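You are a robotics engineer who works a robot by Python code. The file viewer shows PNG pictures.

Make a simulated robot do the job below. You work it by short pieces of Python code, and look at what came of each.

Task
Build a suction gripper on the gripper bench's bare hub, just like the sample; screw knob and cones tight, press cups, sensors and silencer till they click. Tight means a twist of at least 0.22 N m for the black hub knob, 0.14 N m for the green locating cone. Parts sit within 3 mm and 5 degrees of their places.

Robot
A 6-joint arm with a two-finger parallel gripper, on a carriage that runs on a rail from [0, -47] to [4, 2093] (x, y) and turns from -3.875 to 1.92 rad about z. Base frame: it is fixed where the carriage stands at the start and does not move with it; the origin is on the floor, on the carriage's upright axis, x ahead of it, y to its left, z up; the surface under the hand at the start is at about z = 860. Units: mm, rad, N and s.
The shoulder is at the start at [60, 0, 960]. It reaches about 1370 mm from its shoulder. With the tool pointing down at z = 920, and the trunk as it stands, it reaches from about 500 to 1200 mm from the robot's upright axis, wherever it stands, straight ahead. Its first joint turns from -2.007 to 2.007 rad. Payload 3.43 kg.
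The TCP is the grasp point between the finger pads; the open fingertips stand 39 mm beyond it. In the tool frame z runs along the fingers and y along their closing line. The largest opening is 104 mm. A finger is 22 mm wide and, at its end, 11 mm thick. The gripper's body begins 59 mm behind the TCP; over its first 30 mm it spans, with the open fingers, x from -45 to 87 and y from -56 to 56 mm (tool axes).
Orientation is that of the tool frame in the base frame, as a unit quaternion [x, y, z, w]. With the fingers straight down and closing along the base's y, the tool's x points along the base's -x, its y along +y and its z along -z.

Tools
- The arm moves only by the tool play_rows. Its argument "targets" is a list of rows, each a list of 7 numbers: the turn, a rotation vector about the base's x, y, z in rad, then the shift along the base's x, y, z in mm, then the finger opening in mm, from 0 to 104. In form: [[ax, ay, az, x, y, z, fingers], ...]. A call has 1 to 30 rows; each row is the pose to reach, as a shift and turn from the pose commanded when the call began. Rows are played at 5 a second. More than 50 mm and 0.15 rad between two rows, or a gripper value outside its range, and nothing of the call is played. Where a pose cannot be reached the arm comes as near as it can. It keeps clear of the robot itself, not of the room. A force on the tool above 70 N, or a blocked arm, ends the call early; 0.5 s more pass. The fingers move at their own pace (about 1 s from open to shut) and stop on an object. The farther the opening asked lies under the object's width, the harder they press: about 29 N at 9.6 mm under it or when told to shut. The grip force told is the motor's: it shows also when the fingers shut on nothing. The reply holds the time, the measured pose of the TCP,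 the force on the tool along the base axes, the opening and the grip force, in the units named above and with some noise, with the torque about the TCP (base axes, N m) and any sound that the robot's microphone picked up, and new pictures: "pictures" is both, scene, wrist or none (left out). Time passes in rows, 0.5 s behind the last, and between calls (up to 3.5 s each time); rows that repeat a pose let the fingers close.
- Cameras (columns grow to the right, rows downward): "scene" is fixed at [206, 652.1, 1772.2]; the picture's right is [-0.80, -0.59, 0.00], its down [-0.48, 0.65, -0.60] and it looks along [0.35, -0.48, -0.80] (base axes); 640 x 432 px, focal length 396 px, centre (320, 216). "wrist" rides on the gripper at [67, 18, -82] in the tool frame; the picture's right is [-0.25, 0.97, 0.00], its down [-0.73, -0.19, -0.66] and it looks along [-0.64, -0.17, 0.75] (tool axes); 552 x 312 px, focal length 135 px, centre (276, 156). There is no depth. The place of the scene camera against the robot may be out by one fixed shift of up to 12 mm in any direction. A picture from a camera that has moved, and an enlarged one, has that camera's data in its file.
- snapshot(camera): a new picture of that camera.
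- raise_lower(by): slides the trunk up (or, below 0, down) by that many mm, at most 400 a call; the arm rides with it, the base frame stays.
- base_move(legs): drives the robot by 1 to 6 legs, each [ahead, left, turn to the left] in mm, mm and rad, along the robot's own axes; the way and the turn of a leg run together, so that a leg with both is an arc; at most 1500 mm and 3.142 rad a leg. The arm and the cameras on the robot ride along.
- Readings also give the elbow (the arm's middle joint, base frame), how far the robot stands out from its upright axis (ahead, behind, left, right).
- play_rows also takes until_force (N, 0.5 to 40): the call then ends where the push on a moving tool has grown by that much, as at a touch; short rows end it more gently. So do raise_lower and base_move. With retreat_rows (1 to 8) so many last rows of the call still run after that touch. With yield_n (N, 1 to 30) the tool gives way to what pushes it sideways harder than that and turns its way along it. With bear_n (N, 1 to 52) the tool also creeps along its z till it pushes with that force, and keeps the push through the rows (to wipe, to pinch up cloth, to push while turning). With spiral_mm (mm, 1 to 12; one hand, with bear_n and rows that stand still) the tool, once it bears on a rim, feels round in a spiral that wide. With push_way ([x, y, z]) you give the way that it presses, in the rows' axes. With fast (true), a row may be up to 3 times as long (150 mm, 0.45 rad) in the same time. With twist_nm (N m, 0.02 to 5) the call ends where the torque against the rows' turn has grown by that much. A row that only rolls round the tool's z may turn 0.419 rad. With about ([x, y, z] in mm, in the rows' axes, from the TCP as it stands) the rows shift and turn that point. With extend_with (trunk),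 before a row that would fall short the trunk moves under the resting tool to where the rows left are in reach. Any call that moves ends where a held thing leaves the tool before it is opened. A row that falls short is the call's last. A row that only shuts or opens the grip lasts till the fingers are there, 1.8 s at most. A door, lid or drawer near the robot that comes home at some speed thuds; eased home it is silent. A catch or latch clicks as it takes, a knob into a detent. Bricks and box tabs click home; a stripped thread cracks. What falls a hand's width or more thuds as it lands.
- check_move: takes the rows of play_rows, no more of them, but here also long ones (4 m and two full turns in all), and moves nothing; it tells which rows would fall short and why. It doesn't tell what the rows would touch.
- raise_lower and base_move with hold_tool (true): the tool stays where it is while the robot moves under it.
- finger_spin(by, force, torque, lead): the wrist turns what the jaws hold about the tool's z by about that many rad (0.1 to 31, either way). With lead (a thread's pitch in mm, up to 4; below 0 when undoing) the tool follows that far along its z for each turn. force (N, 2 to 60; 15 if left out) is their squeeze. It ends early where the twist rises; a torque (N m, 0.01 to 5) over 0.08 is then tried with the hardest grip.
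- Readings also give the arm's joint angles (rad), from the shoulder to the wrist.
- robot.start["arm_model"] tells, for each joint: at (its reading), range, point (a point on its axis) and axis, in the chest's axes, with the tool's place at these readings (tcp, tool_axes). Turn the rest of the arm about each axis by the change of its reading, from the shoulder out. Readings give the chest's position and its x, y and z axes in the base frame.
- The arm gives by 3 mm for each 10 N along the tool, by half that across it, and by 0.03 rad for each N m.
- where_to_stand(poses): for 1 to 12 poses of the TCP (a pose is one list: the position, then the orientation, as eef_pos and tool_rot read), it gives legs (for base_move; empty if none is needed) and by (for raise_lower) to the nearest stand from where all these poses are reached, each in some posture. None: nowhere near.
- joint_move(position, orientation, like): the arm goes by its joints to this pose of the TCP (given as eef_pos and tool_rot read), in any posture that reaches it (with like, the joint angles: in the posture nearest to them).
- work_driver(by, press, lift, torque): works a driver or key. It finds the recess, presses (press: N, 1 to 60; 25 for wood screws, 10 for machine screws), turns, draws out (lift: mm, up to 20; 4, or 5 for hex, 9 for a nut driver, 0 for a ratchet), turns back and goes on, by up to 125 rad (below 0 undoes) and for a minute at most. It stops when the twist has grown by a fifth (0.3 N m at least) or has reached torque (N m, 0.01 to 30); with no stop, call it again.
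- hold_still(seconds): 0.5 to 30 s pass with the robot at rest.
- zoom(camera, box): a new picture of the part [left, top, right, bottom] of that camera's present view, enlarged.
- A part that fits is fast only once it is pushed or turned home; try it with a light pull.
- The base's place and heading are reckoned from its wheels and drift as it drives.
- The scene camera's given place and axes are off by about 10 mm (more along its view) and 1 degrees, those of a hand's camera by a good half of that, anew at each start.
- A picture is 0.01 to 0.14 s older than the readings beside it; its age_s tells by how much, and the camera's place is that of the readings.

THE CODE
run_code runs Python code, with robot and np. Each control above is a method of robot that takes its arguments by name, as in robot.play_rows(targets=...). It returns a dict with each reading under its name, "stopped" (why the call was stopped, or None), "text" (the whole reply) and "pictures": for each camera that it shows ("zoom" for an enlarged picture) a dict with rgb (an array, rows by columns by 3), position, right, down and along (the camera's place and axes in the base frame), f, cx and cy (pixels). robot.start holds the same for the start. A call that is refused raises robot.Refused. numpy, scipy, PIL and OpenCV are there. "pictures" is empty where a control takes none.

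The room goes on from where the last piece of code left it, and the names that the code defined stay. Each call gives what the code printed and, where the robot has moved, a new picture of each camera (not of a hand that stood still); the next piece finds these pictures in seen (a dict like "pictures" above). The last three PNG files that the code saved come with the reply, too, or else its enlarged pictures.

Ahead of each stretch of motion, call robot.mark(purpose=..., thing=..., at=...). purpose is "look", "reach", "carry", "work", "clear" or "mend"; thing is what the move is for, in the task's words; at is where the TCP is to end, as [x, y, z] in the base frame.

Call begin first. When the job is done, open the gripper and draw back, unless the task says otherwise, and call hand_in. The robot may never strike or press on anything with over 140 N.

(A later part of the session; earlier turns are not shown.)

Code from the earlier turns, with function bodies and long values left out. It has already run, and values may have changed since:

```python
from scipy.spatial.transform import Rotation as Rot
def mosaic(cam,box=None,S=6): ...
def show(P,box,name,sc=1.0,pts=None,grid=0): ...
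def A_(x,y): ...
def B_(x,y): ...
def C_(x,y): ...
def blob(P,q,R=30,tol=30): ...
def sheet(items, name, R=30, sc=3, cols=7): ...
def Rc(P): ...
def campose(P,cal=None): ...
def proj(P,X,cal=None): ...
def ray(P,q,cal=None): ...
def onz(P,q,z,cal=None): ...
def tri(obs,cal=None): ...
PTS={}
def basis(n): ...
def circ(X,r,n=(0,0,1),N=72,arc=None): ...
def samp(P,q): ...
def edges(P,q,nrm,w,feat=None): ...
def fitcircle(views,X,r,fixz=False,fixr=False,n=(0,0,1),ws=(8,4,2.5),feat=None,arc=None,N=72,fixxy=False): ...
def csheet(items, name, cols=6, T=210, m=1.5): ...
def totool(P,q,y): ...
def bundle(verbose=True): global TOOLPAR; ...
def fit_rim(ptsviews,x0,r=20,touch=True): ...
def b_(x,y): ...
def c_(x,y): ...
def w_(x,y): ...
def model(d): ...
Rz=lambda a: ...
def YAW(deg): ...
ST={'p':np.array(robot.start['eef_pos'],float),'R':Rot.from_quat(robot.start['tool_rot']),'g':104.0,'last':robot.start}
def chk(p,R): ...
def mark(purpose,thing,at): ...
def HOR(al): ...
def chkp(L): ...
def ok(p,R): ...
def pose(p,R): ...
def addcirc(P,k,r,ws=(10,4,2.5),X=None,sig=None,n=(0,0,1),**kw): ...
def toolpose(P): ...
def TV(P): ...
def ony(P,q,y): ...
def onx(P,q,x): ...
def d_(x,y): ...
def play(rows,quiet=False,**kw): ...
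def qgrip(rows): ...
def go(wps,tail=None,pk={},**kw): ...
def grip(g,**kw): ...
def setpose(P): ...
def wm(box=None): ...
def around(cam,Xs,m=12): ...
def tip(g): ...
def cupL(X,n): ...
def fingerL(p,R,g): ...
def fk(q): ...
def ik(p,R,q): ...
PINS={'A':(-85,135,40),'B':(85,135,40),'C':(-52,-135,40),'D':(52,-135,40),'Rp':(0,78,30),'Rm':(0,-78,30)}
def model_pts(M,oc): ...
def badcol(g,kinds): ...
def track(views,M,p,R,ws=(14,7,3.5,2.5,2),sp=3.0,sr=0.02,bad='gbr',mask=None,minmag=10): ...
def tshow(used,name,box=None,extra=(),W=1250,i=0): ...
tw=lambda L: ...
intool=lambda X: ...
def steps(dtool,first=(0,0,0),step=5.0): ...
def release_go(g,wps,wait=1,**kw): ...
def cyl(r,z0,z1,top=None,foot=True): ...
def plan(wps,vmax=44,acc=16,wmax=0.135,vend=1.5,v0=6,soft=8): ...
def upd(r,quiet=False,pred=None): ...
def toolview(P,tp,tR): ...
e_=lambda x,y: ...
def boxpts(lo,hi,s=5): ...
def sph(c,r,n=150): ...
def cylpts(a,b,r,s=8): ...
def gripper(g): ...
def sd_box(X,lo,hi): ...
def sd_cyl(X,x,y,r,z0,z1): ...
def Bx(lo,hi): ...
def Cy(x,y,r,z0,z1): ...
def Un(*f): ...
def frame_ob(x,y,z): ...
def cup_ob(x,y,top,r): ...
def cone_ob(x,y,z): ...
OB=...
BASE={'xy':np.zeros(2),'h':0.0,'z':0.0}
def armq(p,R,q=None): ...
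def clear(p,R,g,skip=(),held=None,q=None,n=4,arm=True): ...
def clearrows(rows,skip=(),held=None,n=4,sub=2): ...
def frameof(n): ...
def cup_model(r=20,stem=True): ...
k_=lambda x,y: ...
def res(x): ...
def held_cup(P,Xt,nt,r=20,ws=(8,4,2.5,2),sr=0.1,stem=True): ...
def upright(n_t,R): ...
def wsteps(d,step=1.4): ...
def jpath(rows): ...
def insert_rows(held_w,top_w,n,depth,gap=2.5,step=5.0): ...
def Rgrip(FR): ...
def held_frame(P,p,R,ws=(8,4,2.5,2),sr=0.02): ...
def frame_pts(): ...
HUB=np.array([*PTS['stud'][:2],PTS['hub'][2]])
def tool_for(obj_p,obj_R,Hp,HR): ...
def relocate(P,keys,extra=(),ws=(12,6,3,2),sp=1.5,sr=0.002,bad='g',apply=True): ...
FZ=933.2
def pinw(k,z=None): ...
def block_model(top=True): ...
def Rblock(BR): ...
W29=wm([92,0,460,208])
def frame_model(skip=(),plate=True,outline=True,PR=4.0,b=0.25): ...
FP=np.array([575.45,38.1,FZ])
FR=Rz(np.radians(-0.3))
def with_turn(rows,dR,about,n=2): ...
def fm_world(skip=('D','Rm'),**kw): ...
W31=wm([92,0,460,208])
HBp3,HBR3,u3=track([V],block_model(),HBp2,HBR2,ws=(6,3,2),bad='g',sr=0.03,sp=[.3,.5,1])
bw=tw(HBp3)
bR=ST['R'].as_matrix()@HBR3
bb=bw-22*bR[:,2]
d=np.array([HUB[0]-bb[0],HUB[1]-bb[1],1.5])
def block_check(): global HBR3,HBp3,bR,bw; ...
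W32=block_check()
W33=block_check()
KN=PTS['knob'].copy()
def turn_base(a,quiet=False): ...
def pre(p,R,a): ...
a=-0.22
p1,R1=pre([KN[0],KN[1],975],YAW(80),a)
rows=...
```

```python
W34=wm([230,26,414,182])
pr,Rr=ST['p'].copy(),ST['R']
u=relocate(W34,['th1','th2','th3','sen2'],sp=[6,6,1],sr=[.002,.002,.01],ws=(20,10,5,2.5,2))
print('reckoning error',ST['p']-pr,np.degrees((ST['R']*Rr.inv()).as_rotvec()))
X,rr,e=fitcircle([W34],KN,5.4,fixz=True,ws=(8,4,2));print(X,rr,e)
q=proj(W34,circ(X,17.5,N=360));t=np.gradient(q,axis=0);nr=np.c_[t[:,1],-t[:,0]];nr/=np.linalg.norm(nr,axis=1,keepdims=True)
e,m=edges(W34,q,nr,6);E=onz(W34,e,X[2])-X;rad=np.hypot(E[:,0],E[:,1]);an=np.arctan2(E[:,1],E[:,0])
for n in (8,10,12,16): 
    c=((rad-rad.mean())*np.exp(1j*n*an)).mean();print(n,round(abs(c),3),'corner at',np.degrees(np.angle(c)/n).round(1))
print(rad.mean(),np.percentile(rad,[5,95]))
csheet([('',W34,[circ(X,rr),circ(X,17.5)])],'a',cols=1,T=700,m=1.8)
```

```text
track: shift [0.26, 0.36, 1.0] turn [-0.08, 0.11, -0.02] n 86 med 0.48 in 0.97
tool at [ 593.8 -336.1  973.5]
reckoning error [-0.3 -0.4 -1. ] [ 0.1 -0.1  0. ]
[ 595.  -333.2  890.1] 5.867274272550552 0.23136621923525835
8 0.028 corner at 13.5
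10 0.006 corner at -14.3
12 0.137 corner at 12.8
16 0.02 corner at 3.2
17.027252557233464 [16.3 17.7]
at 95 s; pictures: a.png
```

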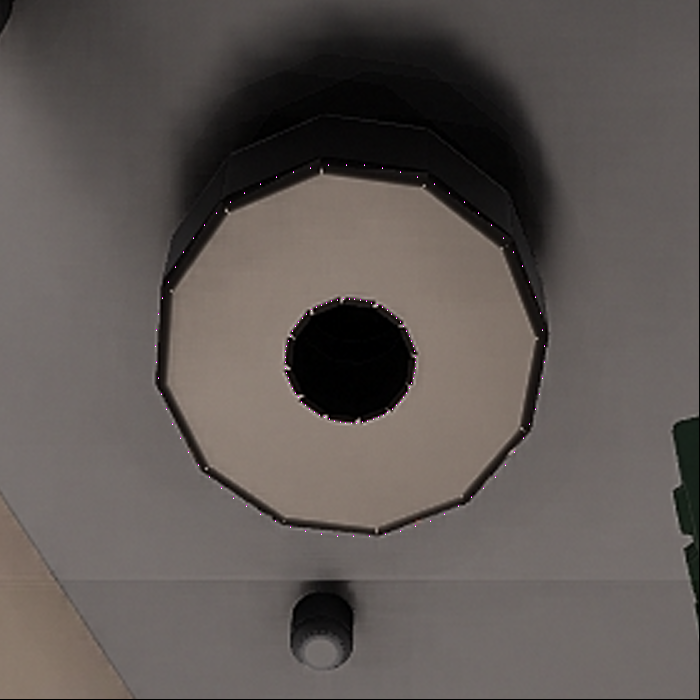

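```python
KN=X
r=go([dict(p=[KN[0],KN[1],935],R=YAW(87.8),g=45,b=12),dict(p=[KN[0],KN[1],904.6],v=14)])
W35=wm([230,104,322,156])
X,rr,e=fitcircle([W35],KN,5.8,fixz=True,ws=(10,5,2));print(intool(X),rr,e)
```

```text
t 96.7 p [ 595.5 -333.   905.9] rot [0.02, 0.02, 87.82] inn [0.6 0.2 1.7] d12 [ 1.1 -0.6  1.2] F [0.0, 0.1, -0.5] T [0.03, 0.01, 0.03] gap 44.5 gf 0.0 | stopped: None
[ 0.3  0.7 15.8] 5.863639311825825 0.1985690424332615
at 97 s; pictures: scene, wrist, 974_zoom.png
```

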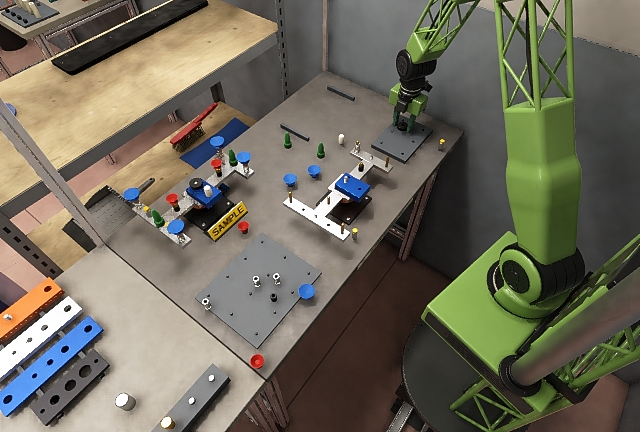

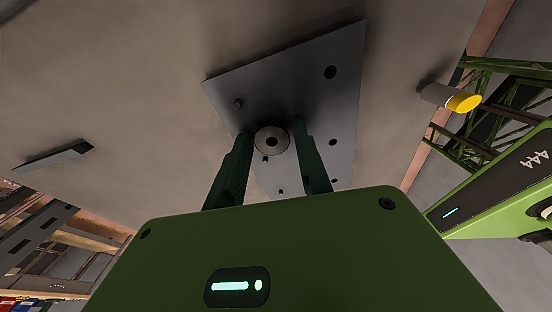

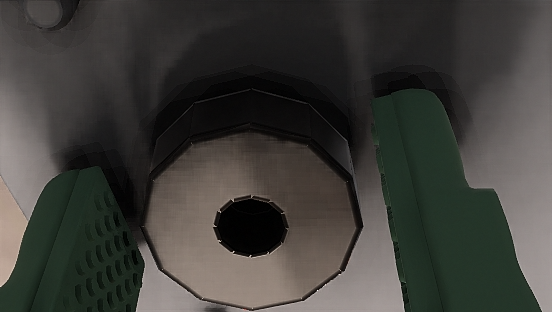

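```python
r=grip(28)
W35=wm([230,104,322,156])
Hk,rr,e=fitcircle([TV(W35)],[0.3,0,15.6],5.85,fixz=True,ws=(6,3,2));print(Hk,rr,e)
del OB['knob']
Rh=YAW(150); ph=PTS['stud']+[0,0,7]-Rh.apply(Hk+[0,0,17])
rows=plan([dict(p=ST['p']+[0,5,110],b=70),dict(p=[585,-120,1045],R=YAW(120),b=60),dict(p=ph+[0,0,30],R=Rh,b=14),dict(p=ph,v=14)])
print(len(rows),clearrows(rows,held=cylpts(Hk,Hk+[0,0,17],17.6,5)),robot.check_move(targets=rows)['text'][:100])
mark('carry','black knob',ph-[0,0,10])
r=play(rows)
W36=wm([92,0,460,208])
u=relocate(W36,['cupA','cupB','sen1'],extra=fm_world(),sp=2,sr=.004,bad='g')
Hk2,rr,e=fitcircle([TV(W36)],Hk,5.85,fixz=True,ws=(4,2));print(Hk2,'stud in tool',intool(PTS['stud']),r['joint angles'])
tshow(u,'a',extra=[circ(PTS['stud'],4),circ(HUB+[0,0,34],5.8)])
```

```text
t 97.2 p [ 595.6 -333.   906.1] rot [0.03, 0.04, 87.83] inn [0.2 0.1 0.4] d12 [ 1.2 -0.5  1.2] F [-0.1, 0.5, -0.2] T [0.01, 0.05, -0.04] gap 36.0 gf 21.5 | stopped: None
    mean force: [-0.02, -0.07, 0.05]
[ 0.6  0.  15.6] 5.861671168513993 0.1594050797055495
15 [(-0.6, 'tray2', 'held', 1), (6.7, 'hub', 'held', 15), (20.9, 'table', 'held', 1), (22.8, 'block', 'held', 15)] every row is in reach
t 100.5 p [ 574.3   38.9 1009.8] rot [0.02, -0.03, 149.95] inn [-0.5  0.2 -1.3] d12 [-1.2 -0.1  0.2] F [-1.1, 0.1, 0.2] T [-0.04, 0.0, 0.0] gap 36.0 gf 17.6 | stopped: None
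track: shift [-1.0, -0.32, 0.94] turn [0.02, 0.05, 0.2] n 494 med 0.39 in 0.88
tool at [ 575.3   39.2 1008.8]
[ 0.6  0.  15.6] stud in tool [ 0.3  0.8 37.6] [-0.323, 0.309, 0.0, 2.323, 0.003, 0.508, -2.515]
at 101 s; pictures: scene, wrist, a.png
```

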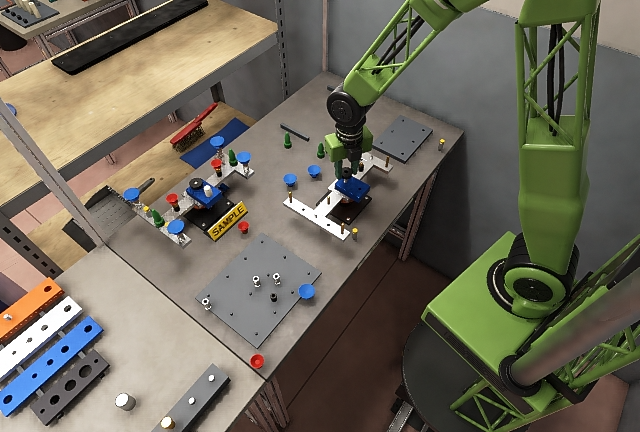

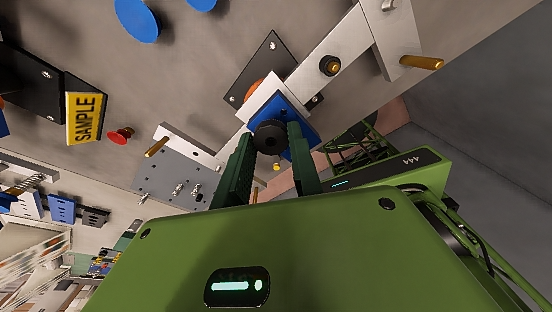

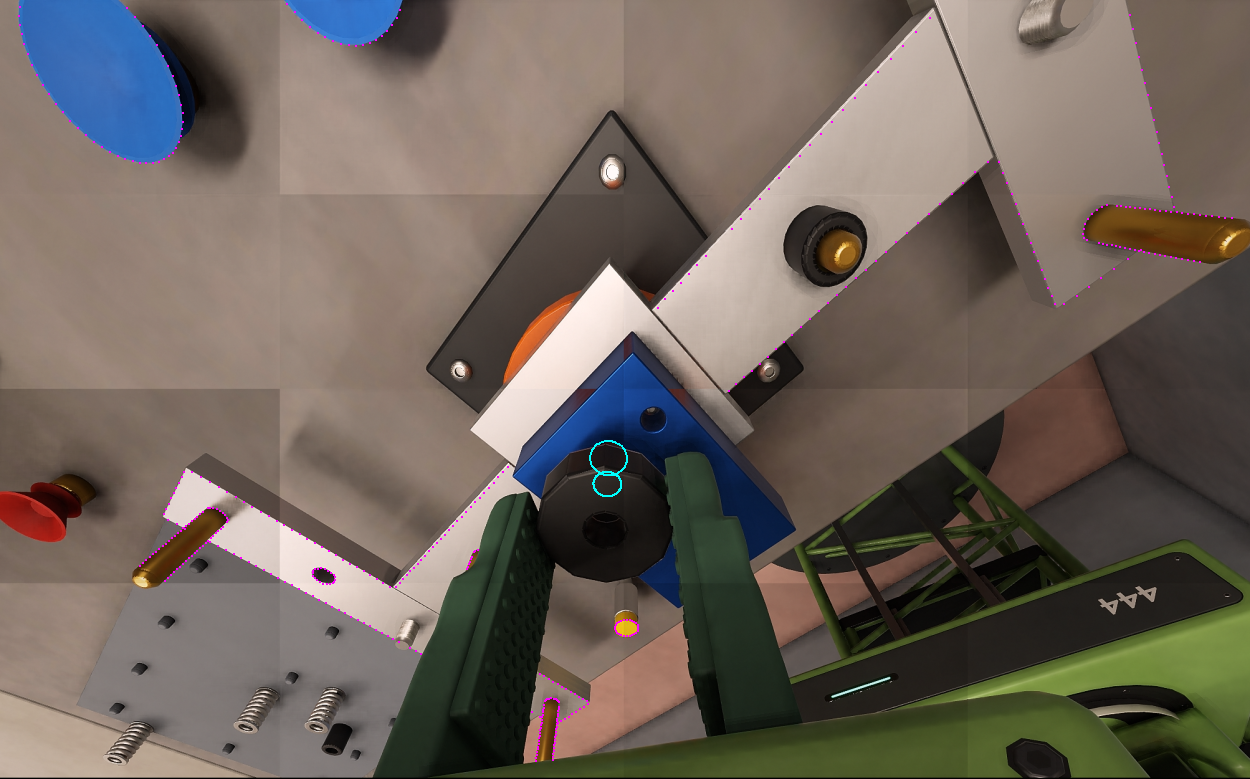

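```python
r=play(insert_rows(tw(Hk+[0,0,17]),PTS['stud'],[0,0,1],14,step=2.5),until_force=5)
W37=wm([92,0,460,208])
u=relocate(W37,['cupA','cupB','sen1'],extra=fm_world(),sp=2,sr=.004,bad='g')
Hk2,rr,e=fitcircle([TV(W37)],Hk,5.85,fixz=True,ws=(4,2));print(Hk2,'stud in tool',intool(PTS['stud']))
show(W37,[1380,620,1900,1040],'a',2.2,pts=[proj(W37,PTS['stud'])])
```

```text
t 102.9 p [574.2  39.1 994.5] rot [-0.05, -0.08, 149.76] inn None d12 [1.1 0.3 0.5] F [0.3, 0.1, -0.3] T [0.03, -0.01, 0.01] gap 36.0 gf 17.9 | stopped: stopped in row 9: the force on the tool changed by as much as was asked; the commanded pose now lies on the row's line, as far along as the tool got
track: shift [-0.34, 0.17, 0.28] turn [0.08, 0.05, 0.04] n 461 med 0.44 in 0.86
tool at [574.6  39.  994.3]
[ 0.9 -0.2 15.6] stud in tool [ 0.8  0.2 23.1]
at 103 s; pictures: scene, wrist, a.png
```

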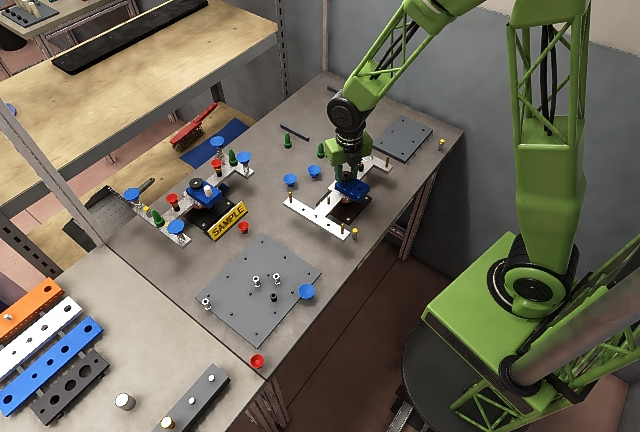

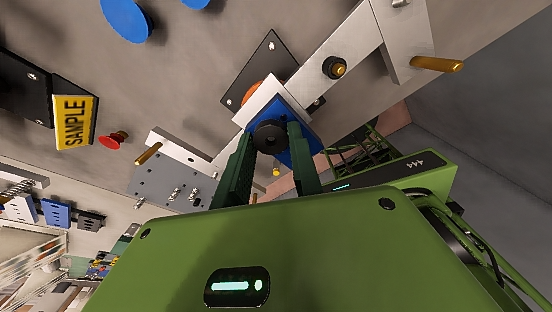

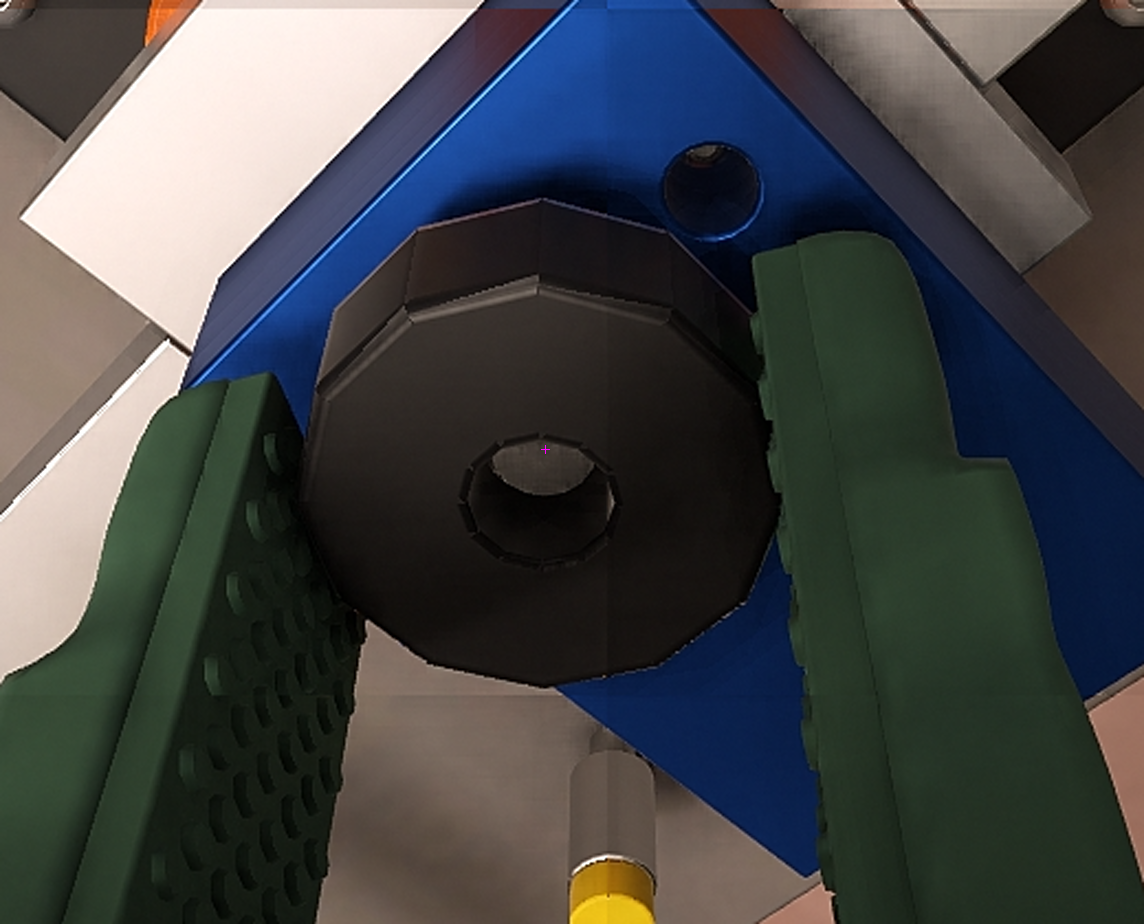

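```python
mark('work','black knob',ST['p']-[0,0,6])
zt=ST['R'].apply([0,0,1]); off=ST['R'].apply([0.8,0,0])
ang=np.r_[0.15,0.45,np.arange(0.85,4.9,0.4),5.1,5.25]
rows=[[*map(float,zt*a_),0,0,0,float(ST['g'])] for a_ in ang]
z0=ST['p'][2]
try:
    r=play(rows,bear_n=4,twist_nm=0.15,about=[float(v) for v in off])
except robot.Refused as e: print('refused',e)
```

```text
t 108.5 p [574.   37.8 993.3] rot [0.41, -0.11, -150.58] inn None d12 [-1.   1.4 -1.2] F [3.2, -3.1, 3.3] T [-0.05, -0.02, 0.05] gap 36.0 gf 17.2 | stopped: None
at 108 s; pictures: scene, wrist
```

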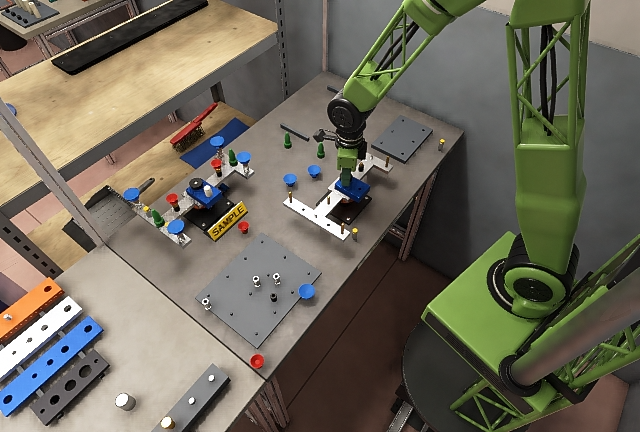

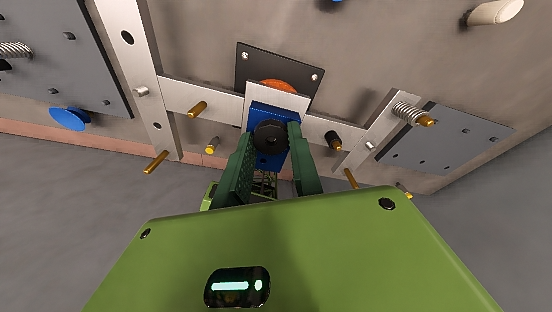

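```python
W38=wm([92,26,460,208])
u=relocate(W38,['hs1','hs4','sen1','cupC'],extra=fm_world(),sp=2,sr=.006,bad='g')
Hk3,rr,e=fitcircle([TV(W38)],Hk,5.85,fixz=True,ws=(4,2));print(Hk3,'stud in tool',intool(PTS['stud']))
im=[]
for W_,H_ in((W37,Hk2),(W38,Hk3)):
    V=TV(W_); z=(W_['tR'].T@(PTS['stud']-W_['tp']))[2]
    Xs_,rs,e=fitcircle([V],[H_[0],H_[1],z],3.92,fixz=True,fixr=True,ws=(6,3,2),arc=(np.pi-0.9,np.pi+1.3))
    o,d=ray(V,proj(V,Xs_)); zz=(o+d*(H_[0]-o[0])/d[0])[2]; print(Xs_,'stud depth if centred',zz-H_[2]); im.append(('',V,[circ(H_,5.85),circ(Xs_,3.92)]))
csheet(im,'b',cols=2,T=500)
tshow(u,'a')
```

```text
track: shift [-0.26, -0.51, 0.53] turn [0.15, 0.08, 0.03] n 522 med 0.38 in 0.83
tool at [574.3  38.3 992.8]
[ 0.8 -0.  15.6] stud in tool [ 0.8  0.3 21.6]
[ 0.6 -0.1 23.1] stud depth if centred 6.962342618186051
[ 0.6 -0.  21.6] stud depth if centred 5.62891646915403
at 108 s; pictures: b.png, a.png
```

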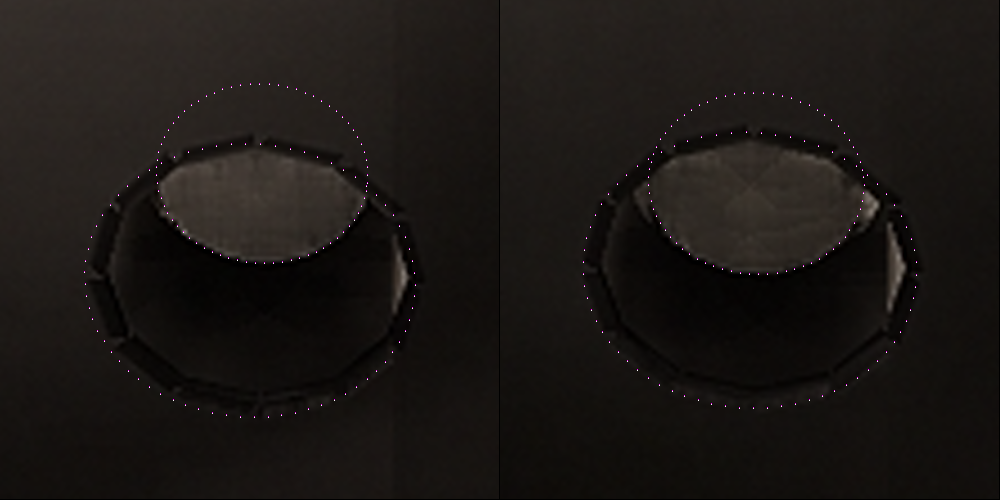

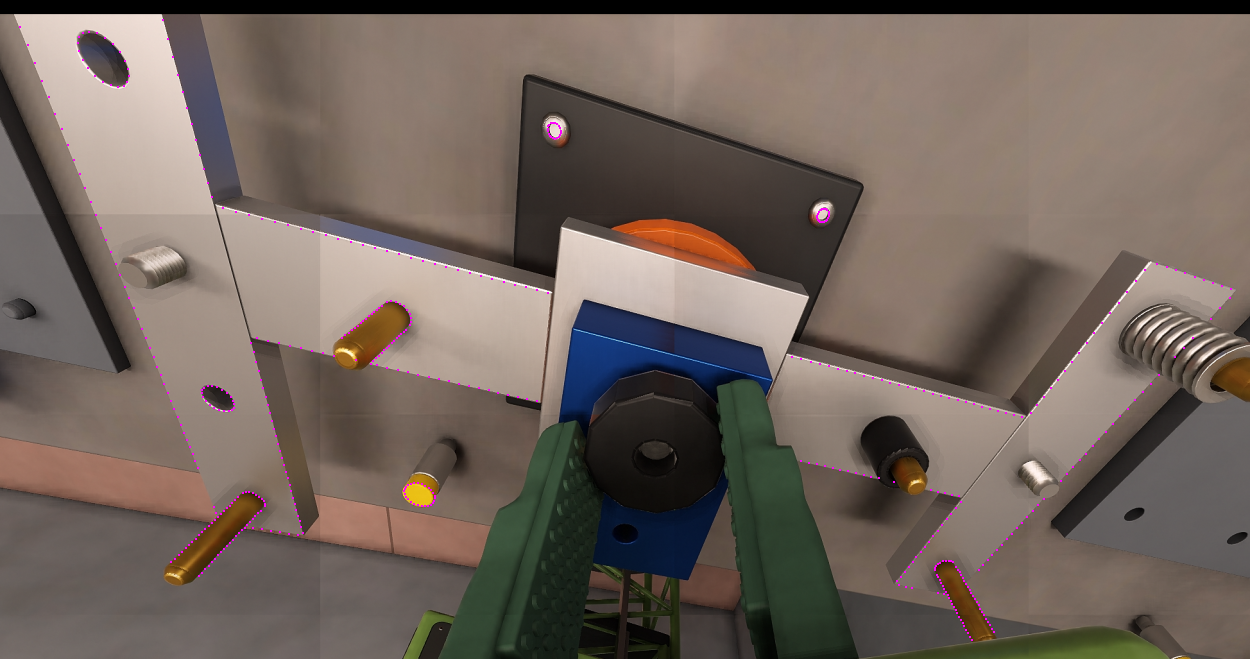

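```python
r=robot.finger_spin(by=26,force=15,torque=0.32,lead=1.5); upd(r); ST['g']=float(r['finger_gap']); print(r['joint angles'])
W39=wm([92,26,460,208])
u=relocate(W39,['hs1','hs2','hs3','hs4','sen1','cupA'],extra=fm_world(),sp=2,sr=.006,bad='g')
show(W39,[1300,560,2000,1100],'a',1.7,pts=[proj(W39,PTS['stud'])])
```

```text
t 174.2 p [575.7  39.1 987.2] rot [-0.15, 0.72, -141.12] inn None d12 [-0.1  1.8  0.2] F [-0.3, -0.1, 0.5] T [0.05, 0.01, -0.01] gap 54.1 gf 0.0 | stopped: None
    mean force: [0.17, -0.05, -0.19] / fingers rolled: 18.675 / strokes: 7
[-0.318, 0.344, 0.0, 2.342, 0.023, 0.461, 2.539]
track: shift [1.11, 0.34, 0.6] turn [0.11, 0.14, 0.17] n 370 med 0.41 in 0.88
tool at [574.6  38.8 986.6]
at 174 s; pictures: scene, wrist, a.png
```

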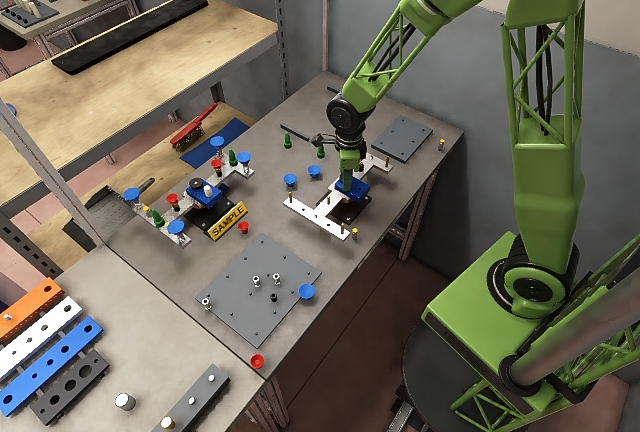

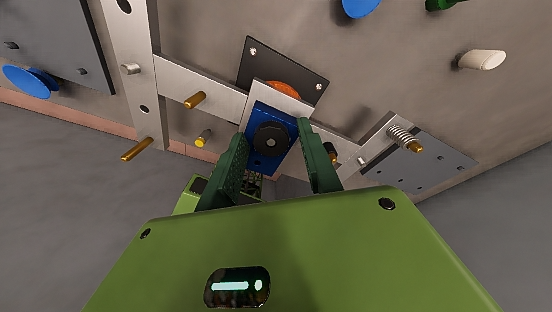

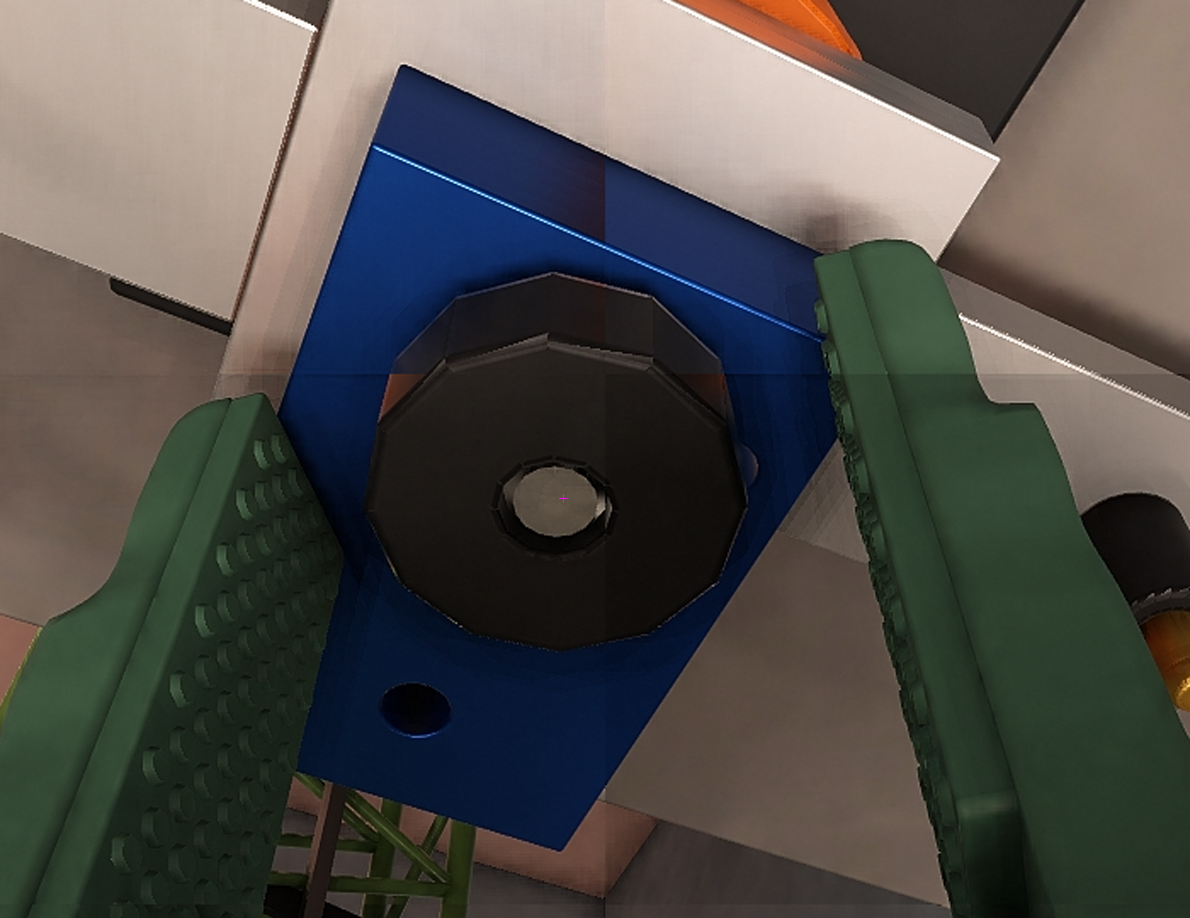

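```python
print(r['text']); print({k:v for k,v in r.items() if k not in('text','pictures')})
S8=around('scene',[HUB+[x,y,z] for x in(-110,110) for y in(-160,160) for z in(0,90)],m=2)
p2,R2,u2=track([S8],frame_model(skip=('D','Rm'),plate=False),FP,FR,ws=(6,3,2),bad='gb',sr=[.001,.001,.03],sp=[2,2,.1])
BP=np.array([575.4,38.6,955.3]);BR=Rz(np.radians(-0.6))
p3,R3,u4=track([S8],block_model()[:4]+block_model()[6:],BP,BR,ws=(8,4,2),bad='g',sr=[.001,.001,.05],sp=[2,2,.1])
tshow(u2,'a')
```

```text
time_s: 174.2
eef_pos: [575.7, 40.0, 987.3]
tool_rot: [0.943, 0.332, 0.0, -0.005]
contact_force: [-0.3, -0.1, 0.5]
mean force: [0.17, -0.05, -0.19]
torque: [0.05, 0.01, -0.01]
finger_gap: 54.1
grasp_force: 0.0
joint angles: [-0.318, 0.344, 0.0, 2.342, 0.023, 0.461, 2.539]
elbow: [331.6, 12.3, 1594.6]
trunk travel left (down, up): [-575.0, 415.0]
robot x, y, heading: [1.7, -1.2, -0.224]
stands out: [636.0, 642.0, 2296.0, 299.0]
chest position: [1.0, 0.5, 959.9]
chest axes: [[0.9751, -0.2216, 0.0], [0.2216, 0.9751, 0.0], [0.0, 0.0, 1.0]]
fingers rolled: 18.675
strokes: 7
{'stopped': None, 'time_s': 174.2, 'eef_pos': [575.7, 40.0, 987.3], 'tool_rot': [0.943, 0.332, 0.0, -0.005], 'contact_force': [-0.3, -0.1, 0.5], 'mean force': [0.17, -0.05, -0.19], 'torque': [0.05, 0.01, -0.01], 'finger_gap': 54.1, 'grasp_force': 0.0, 'joint angles': [-0.318, 0.344, 0.0, 2.342, 0.023, 0.461, 2.539], 'elbow': [331.6, 12.3, 1594.6], 'trunk travel left (down, up)': [-575.0, 415.0], 'robot x, y, heading': [1.7, -1.2, -0.224], 'stands out': [636.0, 642.0, 2296.0, 299.0], 'chest position': [1.0, 0.5, 959.9], 'chest axes': [[0.9751, -0.2216, 0.0], [0.2216, 0.9751, 0.0], [0.0, 0.0, 1.0]], 'fingers rolled': 18.675, 'strokes': 7}
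track: shift [-0.04, 0.03, -0.01] turn [0.04, -0.01, -0.03] n 520 med 0.26 in 0.94
track: shift [0.31, -0.49, 0.0] turn [-0.0, 0.0, -0.04] n 87 med 0.21 in 0.98
at 174 s; pictures: a.png
```

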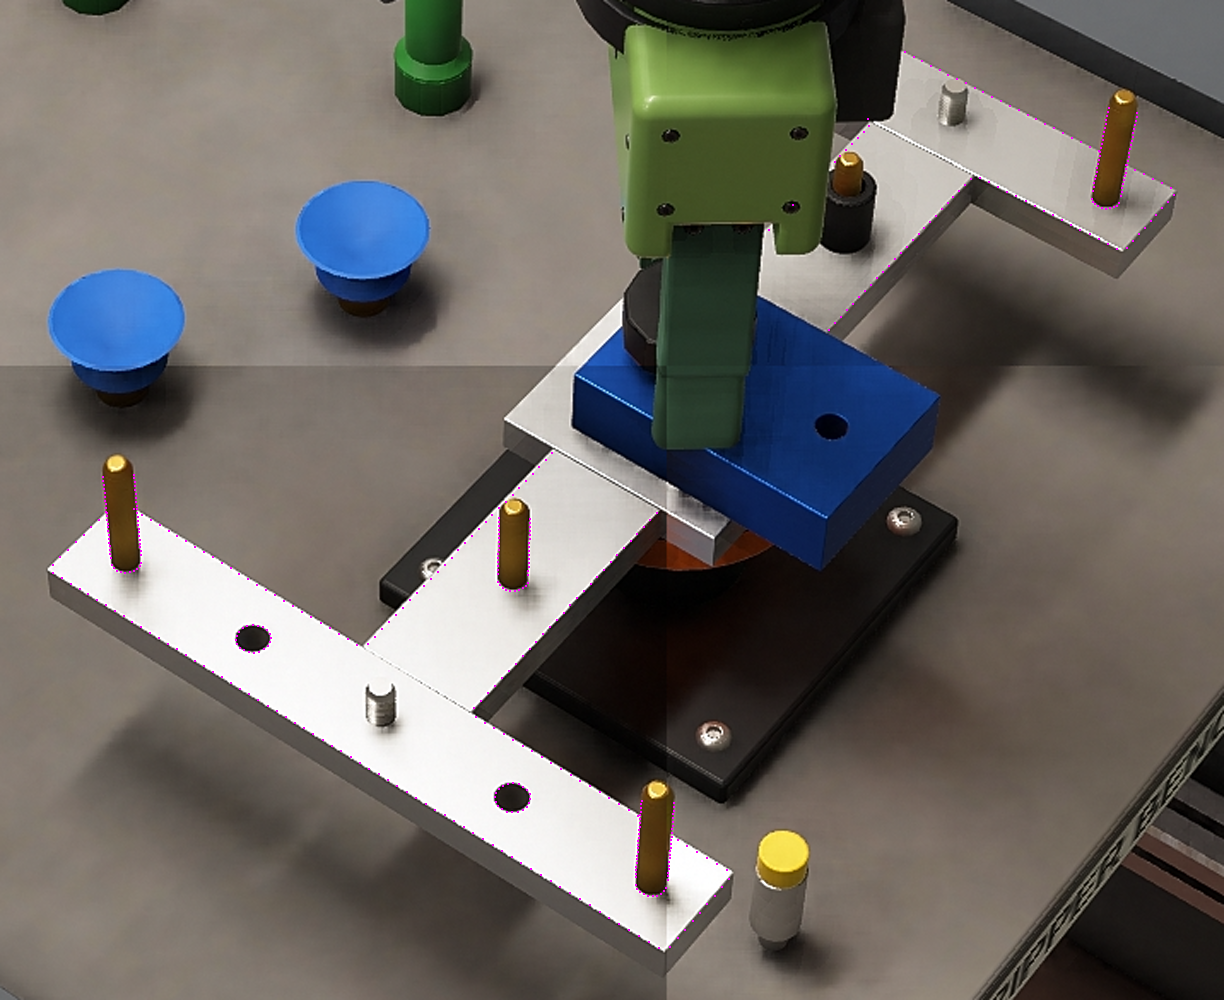

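```python
mark('work','black knob',ST['p'])
r=robot.finger_spin(by=7,force=15,torque=0.32,lead=1.5); upd(r); ST['g']=float(r['finger_gap']); print(r['joint angles'])
W40=wm([184,78,368,182])
show(W40,[1300,560,2000,1100],'a',1.7)
```

```text
t 195.6 p [575.2  38.8 986.9] rot [-0.03, -0.3, 0.47] inn None d12 [-0.3 -0.3 -0.8] F [-0.9, 0.0, -0.3] T [-0.02, 0.02, 0.01] gap 53.4 gf 0.0 | stopped: the twist at the wrist rose to the torque asked for
    mean force: [-0.2, 0.05, 0.34] / fingers rolled: 1.623 / strokes: 3
[-0.323, 0.342, 0.0, 2.347, -0.003, 0.447, 0.096]
at 196 s; pictures: scene, wrist, a.png
```

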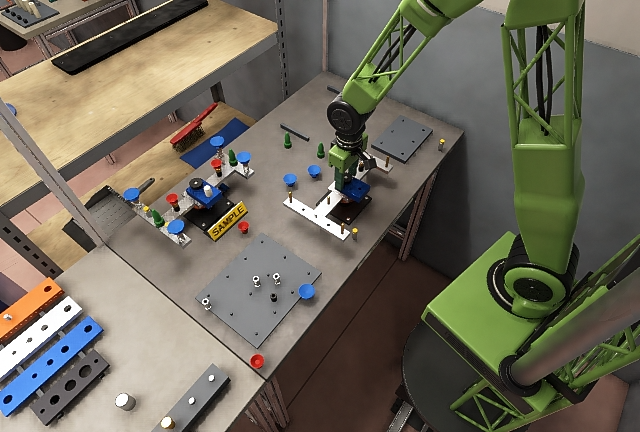

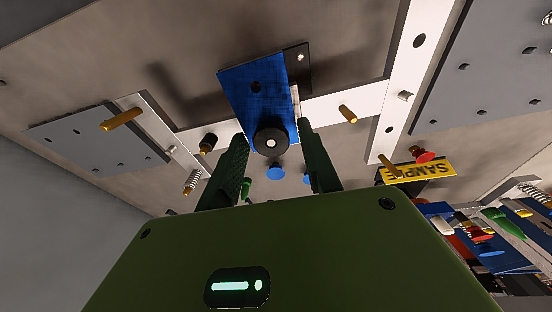

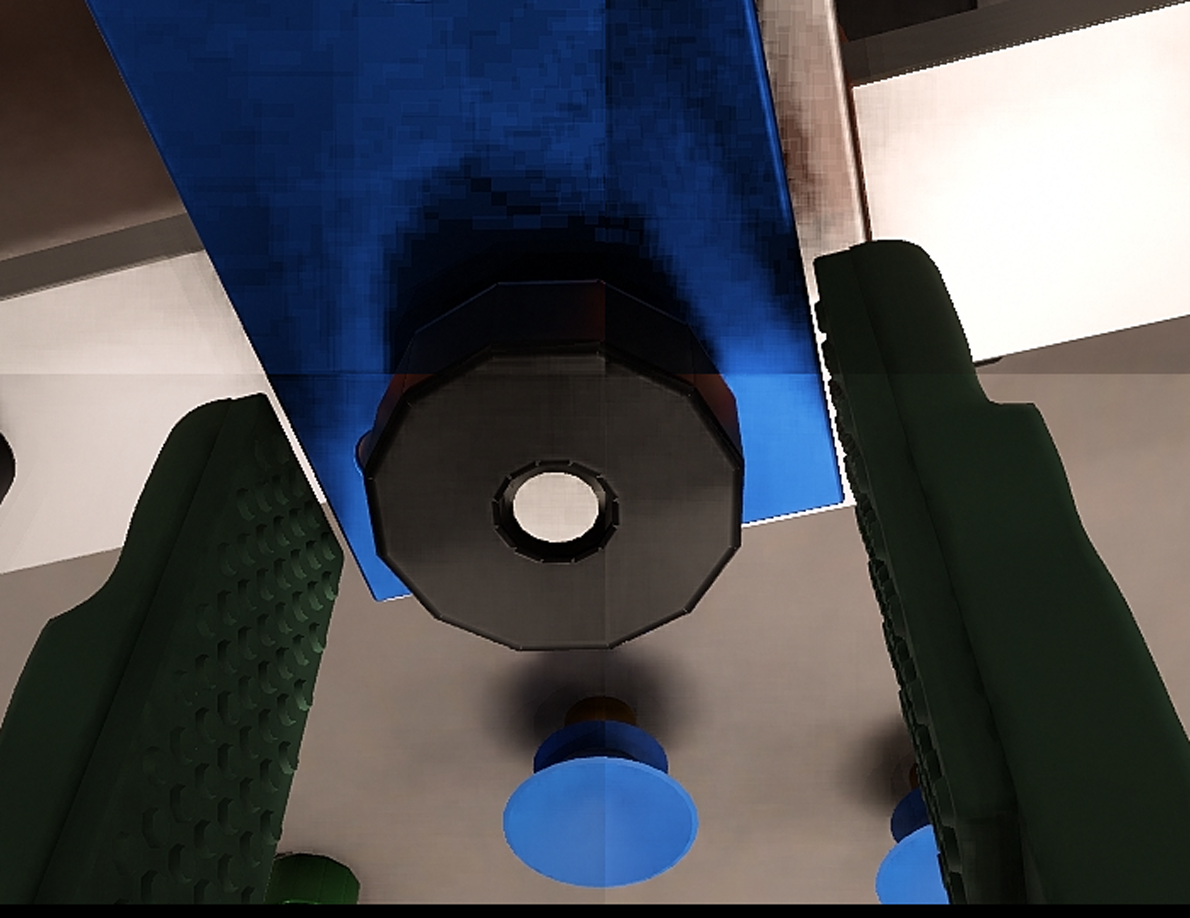

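```python
W40=wm([46,0,506,208])
DIM=dict(sw=17.25,cw=14.75,a=66.75,b=99.75,hr=4.5,PR=4.0,p=34.75)
def frame_model(skip=(),plate=True,outline=True,D=None):
    D=D or DIM; sw,cw,a,b,hr,PR,p=[D[k] for k in('sw','cw','a','b','hr','PR','p')];M=[]
    o=[(b,135+cw),(-b,135+cw),(-b,135-cw),(-sw,135-cw),(-sw,p),(-p,p),(-p,-p),(-sw,-p),(-sw,-135+cw),(-a,-135+cw),(-a,-135-cw),(a,-135-cw),(a,-135+cw),(sw,-135+cw),(sw,-p),(p,-p),(p,p),(sw,p),(sw,135-cw),(b,135-cw)]
    if outline:
        for i in range(len(o)):
            u,c=o[i],o[(i+1)%len(o)]
            if not plate and max(abs(u[1]),abs(c[1]))<=36: continue
            M.append(('l',np.array([*u,0.]),np.array([*c,0.])))
    for k,x in(('S1',-42),('S2',42)):
        if k not in skip: M.append(('c',np.array([x,135,0.]),hr))
    for k,(x,y,h) in PINS.items():
        if k not in skip: M+=[('s',np.array([x,y,2.]),np.array([x,y,h-5.]),PR),('n',np.array([x,y,0.]),PR)]
    return M
def elem_res(P,M,p,R,w=5):
    oc=R.T@(campose(P)[0]-p);out=[]
    for m in M:
        X,T=model_pts([m],oc);Xw=p+X@R.T;q=proj(P,Xw);t=proj(P,Xw+.1*T@R.T)-q;t/=np.linalg.norm(t,axis=1,keepdims=True);nr=np.c_[t[:,1],-t[:,0]]
        H,W=P['rgb'].shape[:2];k=(q[:,0]>9)&(q[:,1]>9)&(q[:,0]<W-9)&(q[:,1]<H-9)
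        if k.sum()<3: out.append(np.nan);continue
        X,T,q,nr,Xw=X[k],T[k],q[k],nr[k],Xw[k];g=samp(P,q[:,None]+np.linspace(-w,w,5)[None,:,None]*nr[:,None]);k=~(badcol(g,'gb').any(1)|(g.sum(2)==0).any(1))
        if k.sum()<3: out.append(np.nan);continue
        e,mg=edges(P,q[k],nr[k],w);N=np.cross(T[k],[0,0,1]) if m[0]!='s' else None
        if N is None: out.append(np.nan);continue
        sc=((proj(P,Xw[k]+N@R.T)-q[k])*nr[k]).sum(1);d=((e-q[k])*nr[k]).sum(1)/sc;d=d[mg>12]
        out.append(np.median(d) if len(d)>2 else np.nan)
    return np.array(out)
M=frame_model(skip=('D','Rm'),plate=False);RS=[]
for W_ in (W29,W31,W33,W36,W38,W39,W40):
    p,R,u=track([W_],[m for m in M if m[0]!='l']+M,FP,FR,ws=(4,2),bad='gb',sr=.01);RS.append(elem_res(W_,M,p,R))
RS=np.array(RS)
for m,c in zip(M,RS.T):
    if m[0]!='s': print(m[0],m[1][:2],m[2][:2] if m[0]=='l' else m[2],np.round(c,2).tolist())
```

```text
track: shift [0.36, -0.37, -0.27] turn [0.13, -0.03, 0.12] n 706 med 0.31 in 0.89
track: shift [0.01, -0.04, 0.01] turn [0.04, -0.03, 0.02] n 681 med 0.4 in 0.87
track: shift [0.0, -0.04, 0.04] turn [0.05, -0.04, 0.02] n 614 med 0.48 in 0.81
track: shift [0.03, 0.08, 0.03] turn [-0.05, 0.05, 0.02] n 594 med 0.27 in 0.93
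track: shift [-0.04, 0.05, -0.01] turn [-0.03, -0.0, 0.01] n 644 med 0.27 in 0.92
track: shift [0.03, -0.01, 0.05] turn [0.01, -0.09, -0.0] n 418 med 0.34 in 0.91
track: shift [0.04, 0.4, 1.11] turn [0.05, 0.0, 0.13] n 663 med 0.32 in 0.89
l [ 99.8 149.8] [-99.8 149.8] [0.1, 0.1, 0.14, 0.21, 0.13, 0.03, 0.24]
l [-99.8 149.8] [-99.8 120.2] [nan, nan, nan, -0.06, 1.4, -0.22, nan]
l [-99.8 120.2] [-17.2 120.2] [0.17, 0.16, 0.1, 0.23, 0.16, 0.05, 0.05]
l [-17.2 120.2] [-17.2  34.8] [0.22, 0.25, 0.23, nan, 0.34, 0.66, 0.16]
l [-17.2 -34.8] [ -17.2 -120.2] [0.19, 0.18, 0.17, 0.24, 0.4, 1.05, 0.15]
l [ -17.2 -120.2] [ -66.8 -120.2] [0.03, 0.07, 0.19, -0.03, 0.08, 0.25, 0.06]
l [ -66.8 -120.2] [ -66.8 -149.8] [-0.23, -0.25, -0.23, -0.17, -0.19, nan, -0.26]
l [ -66.8 -149.8] [  66.8 -149.8] [0.0, 0.07, 0.0, -0.11, 0.03, 0.1, 0.0]
l [  66.8 -149.8] [  66.8 -120.2] [nan, nan, nan, nan, 0.07, -0.49, 0.19]
l [  66.8 -120.2] [  17.2 -120.2] [0.22, 0.33, 0.53, nan, 0.23, 0.39, 0.33]
l [  17.2 -120.2] [ 17.2 -34.8] [0.56, 0.63, 0.46, 0.57, 0.56, 0.0, 0.59]
l [17.2 34.8] [ 17.2 120.2] [0.34, 0.33, 0.32, 0.58, 0.55, 0.12, 0.38]
l [ 17.2 120.2] [ 99.8 120.2] [0.22, 0.21, 0.26, 0.18, 0.08, 0.0, 0.11]
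l [ 99.8 120.2] [ 99.8 149.8] [-0.32, -0.32, -0.26, -0.18, nan, nan, -0.1]
c [-42. 135.] 4.5 [0.12, 0.1, 0.09, nan, 0.0, -0.08, 0.11]
c [ 42. 135.] 4.5 [0.08, 0.03, 0.08, 0.08, 0.06, nan, 0.02]
n [-85. 135.] 4.0 [-0.04, -0.01, nan, -0.1, -0.1, -0.08, nan]
n [ 85. 135.] 4.0 [-0.1, -0.15, -0.1, -0.18, nan, nan, -0.25]
n [ -52. -135.] 4.0 [-0.19, -0.2, -0.16, -0.14, -0.28, nan, -0.21]
n [ 0. 78.] 4.0 [-0.12, -0.12, -0.13, -0.07, -0.12, -0.47, -0.18]
at 196 s; pictures: 1084_zoom.png, 1085_zoom.png, 1086_zoom.png
```

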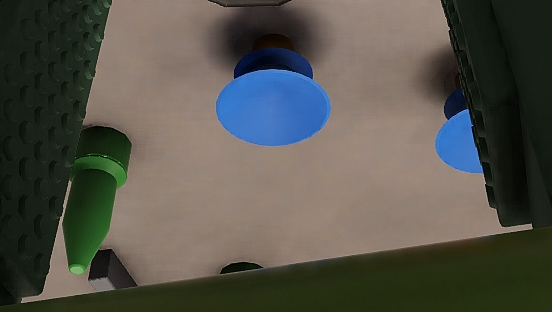

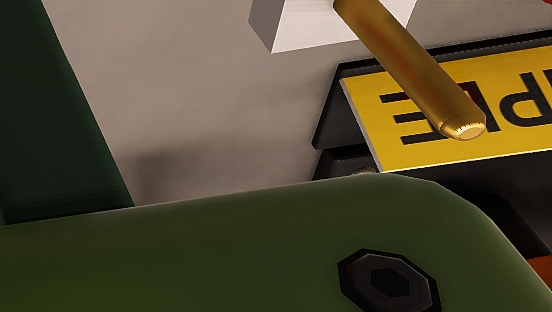

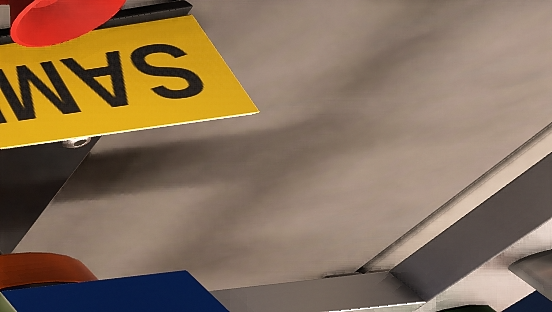

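```python
DIM.update(sw=17.7,cw=14.87,a=66.6,b=99.55,hr=4.58,PR=3.9)
u=relocate(W40,['hs2','cupA'],extra=fm_world(),sp=2,sr=.004,bad='g')
OB['knob']=Cy(HUB[0],HUB[1],18,955,972.5)
C1=PTS['cone1'].copy()
mark('clear','black knob',ST['p']+[0,0,50])
rows=qgrip(plan([dict(p=ST['p']+[0,0,50],b=30),dict(p=[C1[0],C1[1],1000],R=YAW(75),g=36,b=35),dict(p=[C1[0],C1[1],948],v=24)]))
print(len(rows),clearrows(rows))
mark('reach','green cone',[C1[0],C1[1],889.4])
r=play(rows)
def cone_model(): return [('c',np.array([0,0,0.]),2.3),('s',np.array([0,0,-40.]),np.array([0,0,-20.]),9.0),('n',np.array([0,0,-41.5]),12.2),('n',np.array([0,0,-57.3]),12.2)]
W41=wm([230,90,322,142+52])
q,e,c=blob(W41,proj(W41,C1),30,14);X=onz(W41,q,C1[2]);print(X,e)
csheet([('',W41,[circ(X,2.3),circ(X-[0,0,41.5],12.5),circ(X-[0,0,57.3],12.5)])],'a',cols=1,T=700,m=1.3)
```

```text
track: shift [0.11, 0.39, 1.15] turn [0.05, -0.0, 0.13] n 550 med 0.25 in 0.9
tool at [575.   38.4 985.8]
15 [(7.6, 'block', 'fingers', 1), (8.7, 'knob', 'fingers', 1), (13.5, 'cone1', 'fingers', 15), (19.2, 'hub', 'fingers', 1)]
t 198.9 p [859.3 -47.2 948.3] rot [0.02, 0.03, 75.1] inn [-1.4  0.9  0.4] d12 [ 2.2  0.5 -0.5] F [0.7, -0.1, 0.1] T [0.01, 0.0, -0.02] gap 35.6 gf 0.1 | stopped: None
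[860.  -46.2 916.8] ((1628.45703125, 807.7394409179688), (22.904335021972656, 27.810260772705078), 105.24453735351562)
at 199 s; pictures: scene, wrist, a.png
```

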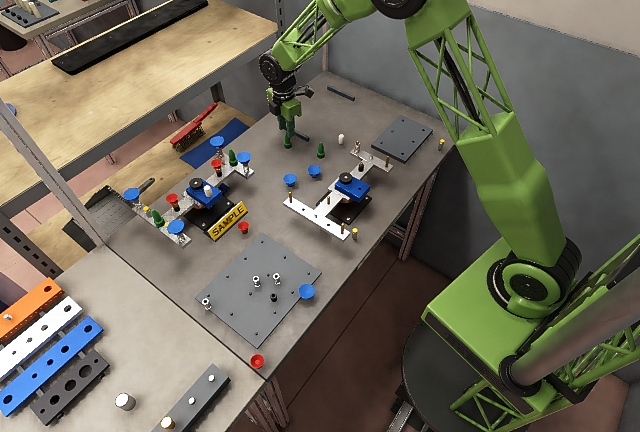

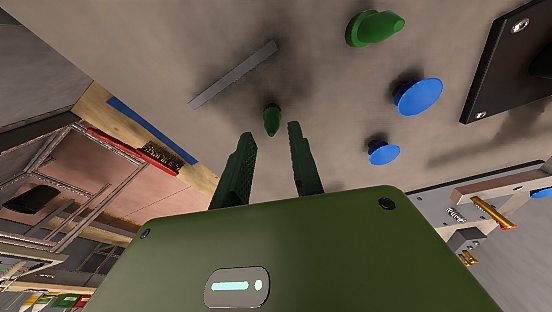

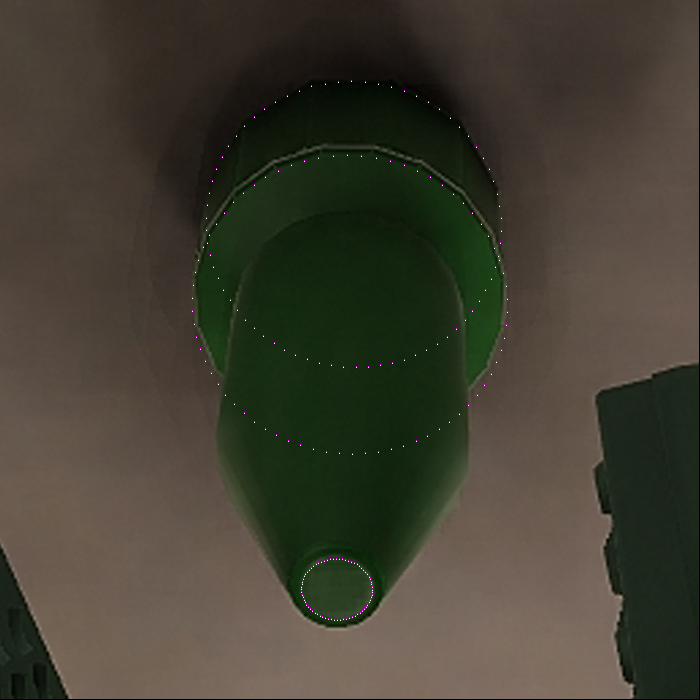

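```python
C1=X
r=go([dict(p=[C1[0],C1[1],935],R=YAW(75),b=5),dict(p=[C1[0],C1[1],888.6],v=22)])
def cone_in_tool(zt,xy=(0,0)):
    W=wm([230,116,322,168+52]);V=TV(W)
    q,e,c=blob(V,proj(V,[xy[0],xy[1],zt]),50,12);o,d=ray(V,q);T=o+d*(zt-o[2])/d[2]
    B,rb,eb=fitcircle([V],[T[0],T[1],zt+43.3],12.3,fixz=True,fixr=True,ws=(8,4,2),arc=(-0.9,0.7))
    csheet([('',V,[circ(T,2.3),circ(B,12.3),circ(B+[0,0,14],12.3)])],'a',cols=1,T=700,m=1.3)
    print('tip',np.round(T,2).tolist(),'collar',np.round(B,2).tolist(),e[1]);return T,B
T,B=cone_in_tool(ST['p'][2]-916.8)
```

```text
t 200.2 p [860.1 -46.6 888.2] rot [0.04, 0.01, 75.11] inn [ 0.1 -0.5 -0.5] d12 [ 0.9 -1.1  1. ] F [-0.3, -0.6, -0.7] T [0.0, 0.04, -0.01] gap 35.6 gf 0.1 | stopped: None
tip [-0.53, 0.33, -28.61] collar [-0.2, 0.16, 14.69] (24.378952026367188, 37.245750427246094)
at 200 s; pictures: scene, wrist, a.png
```

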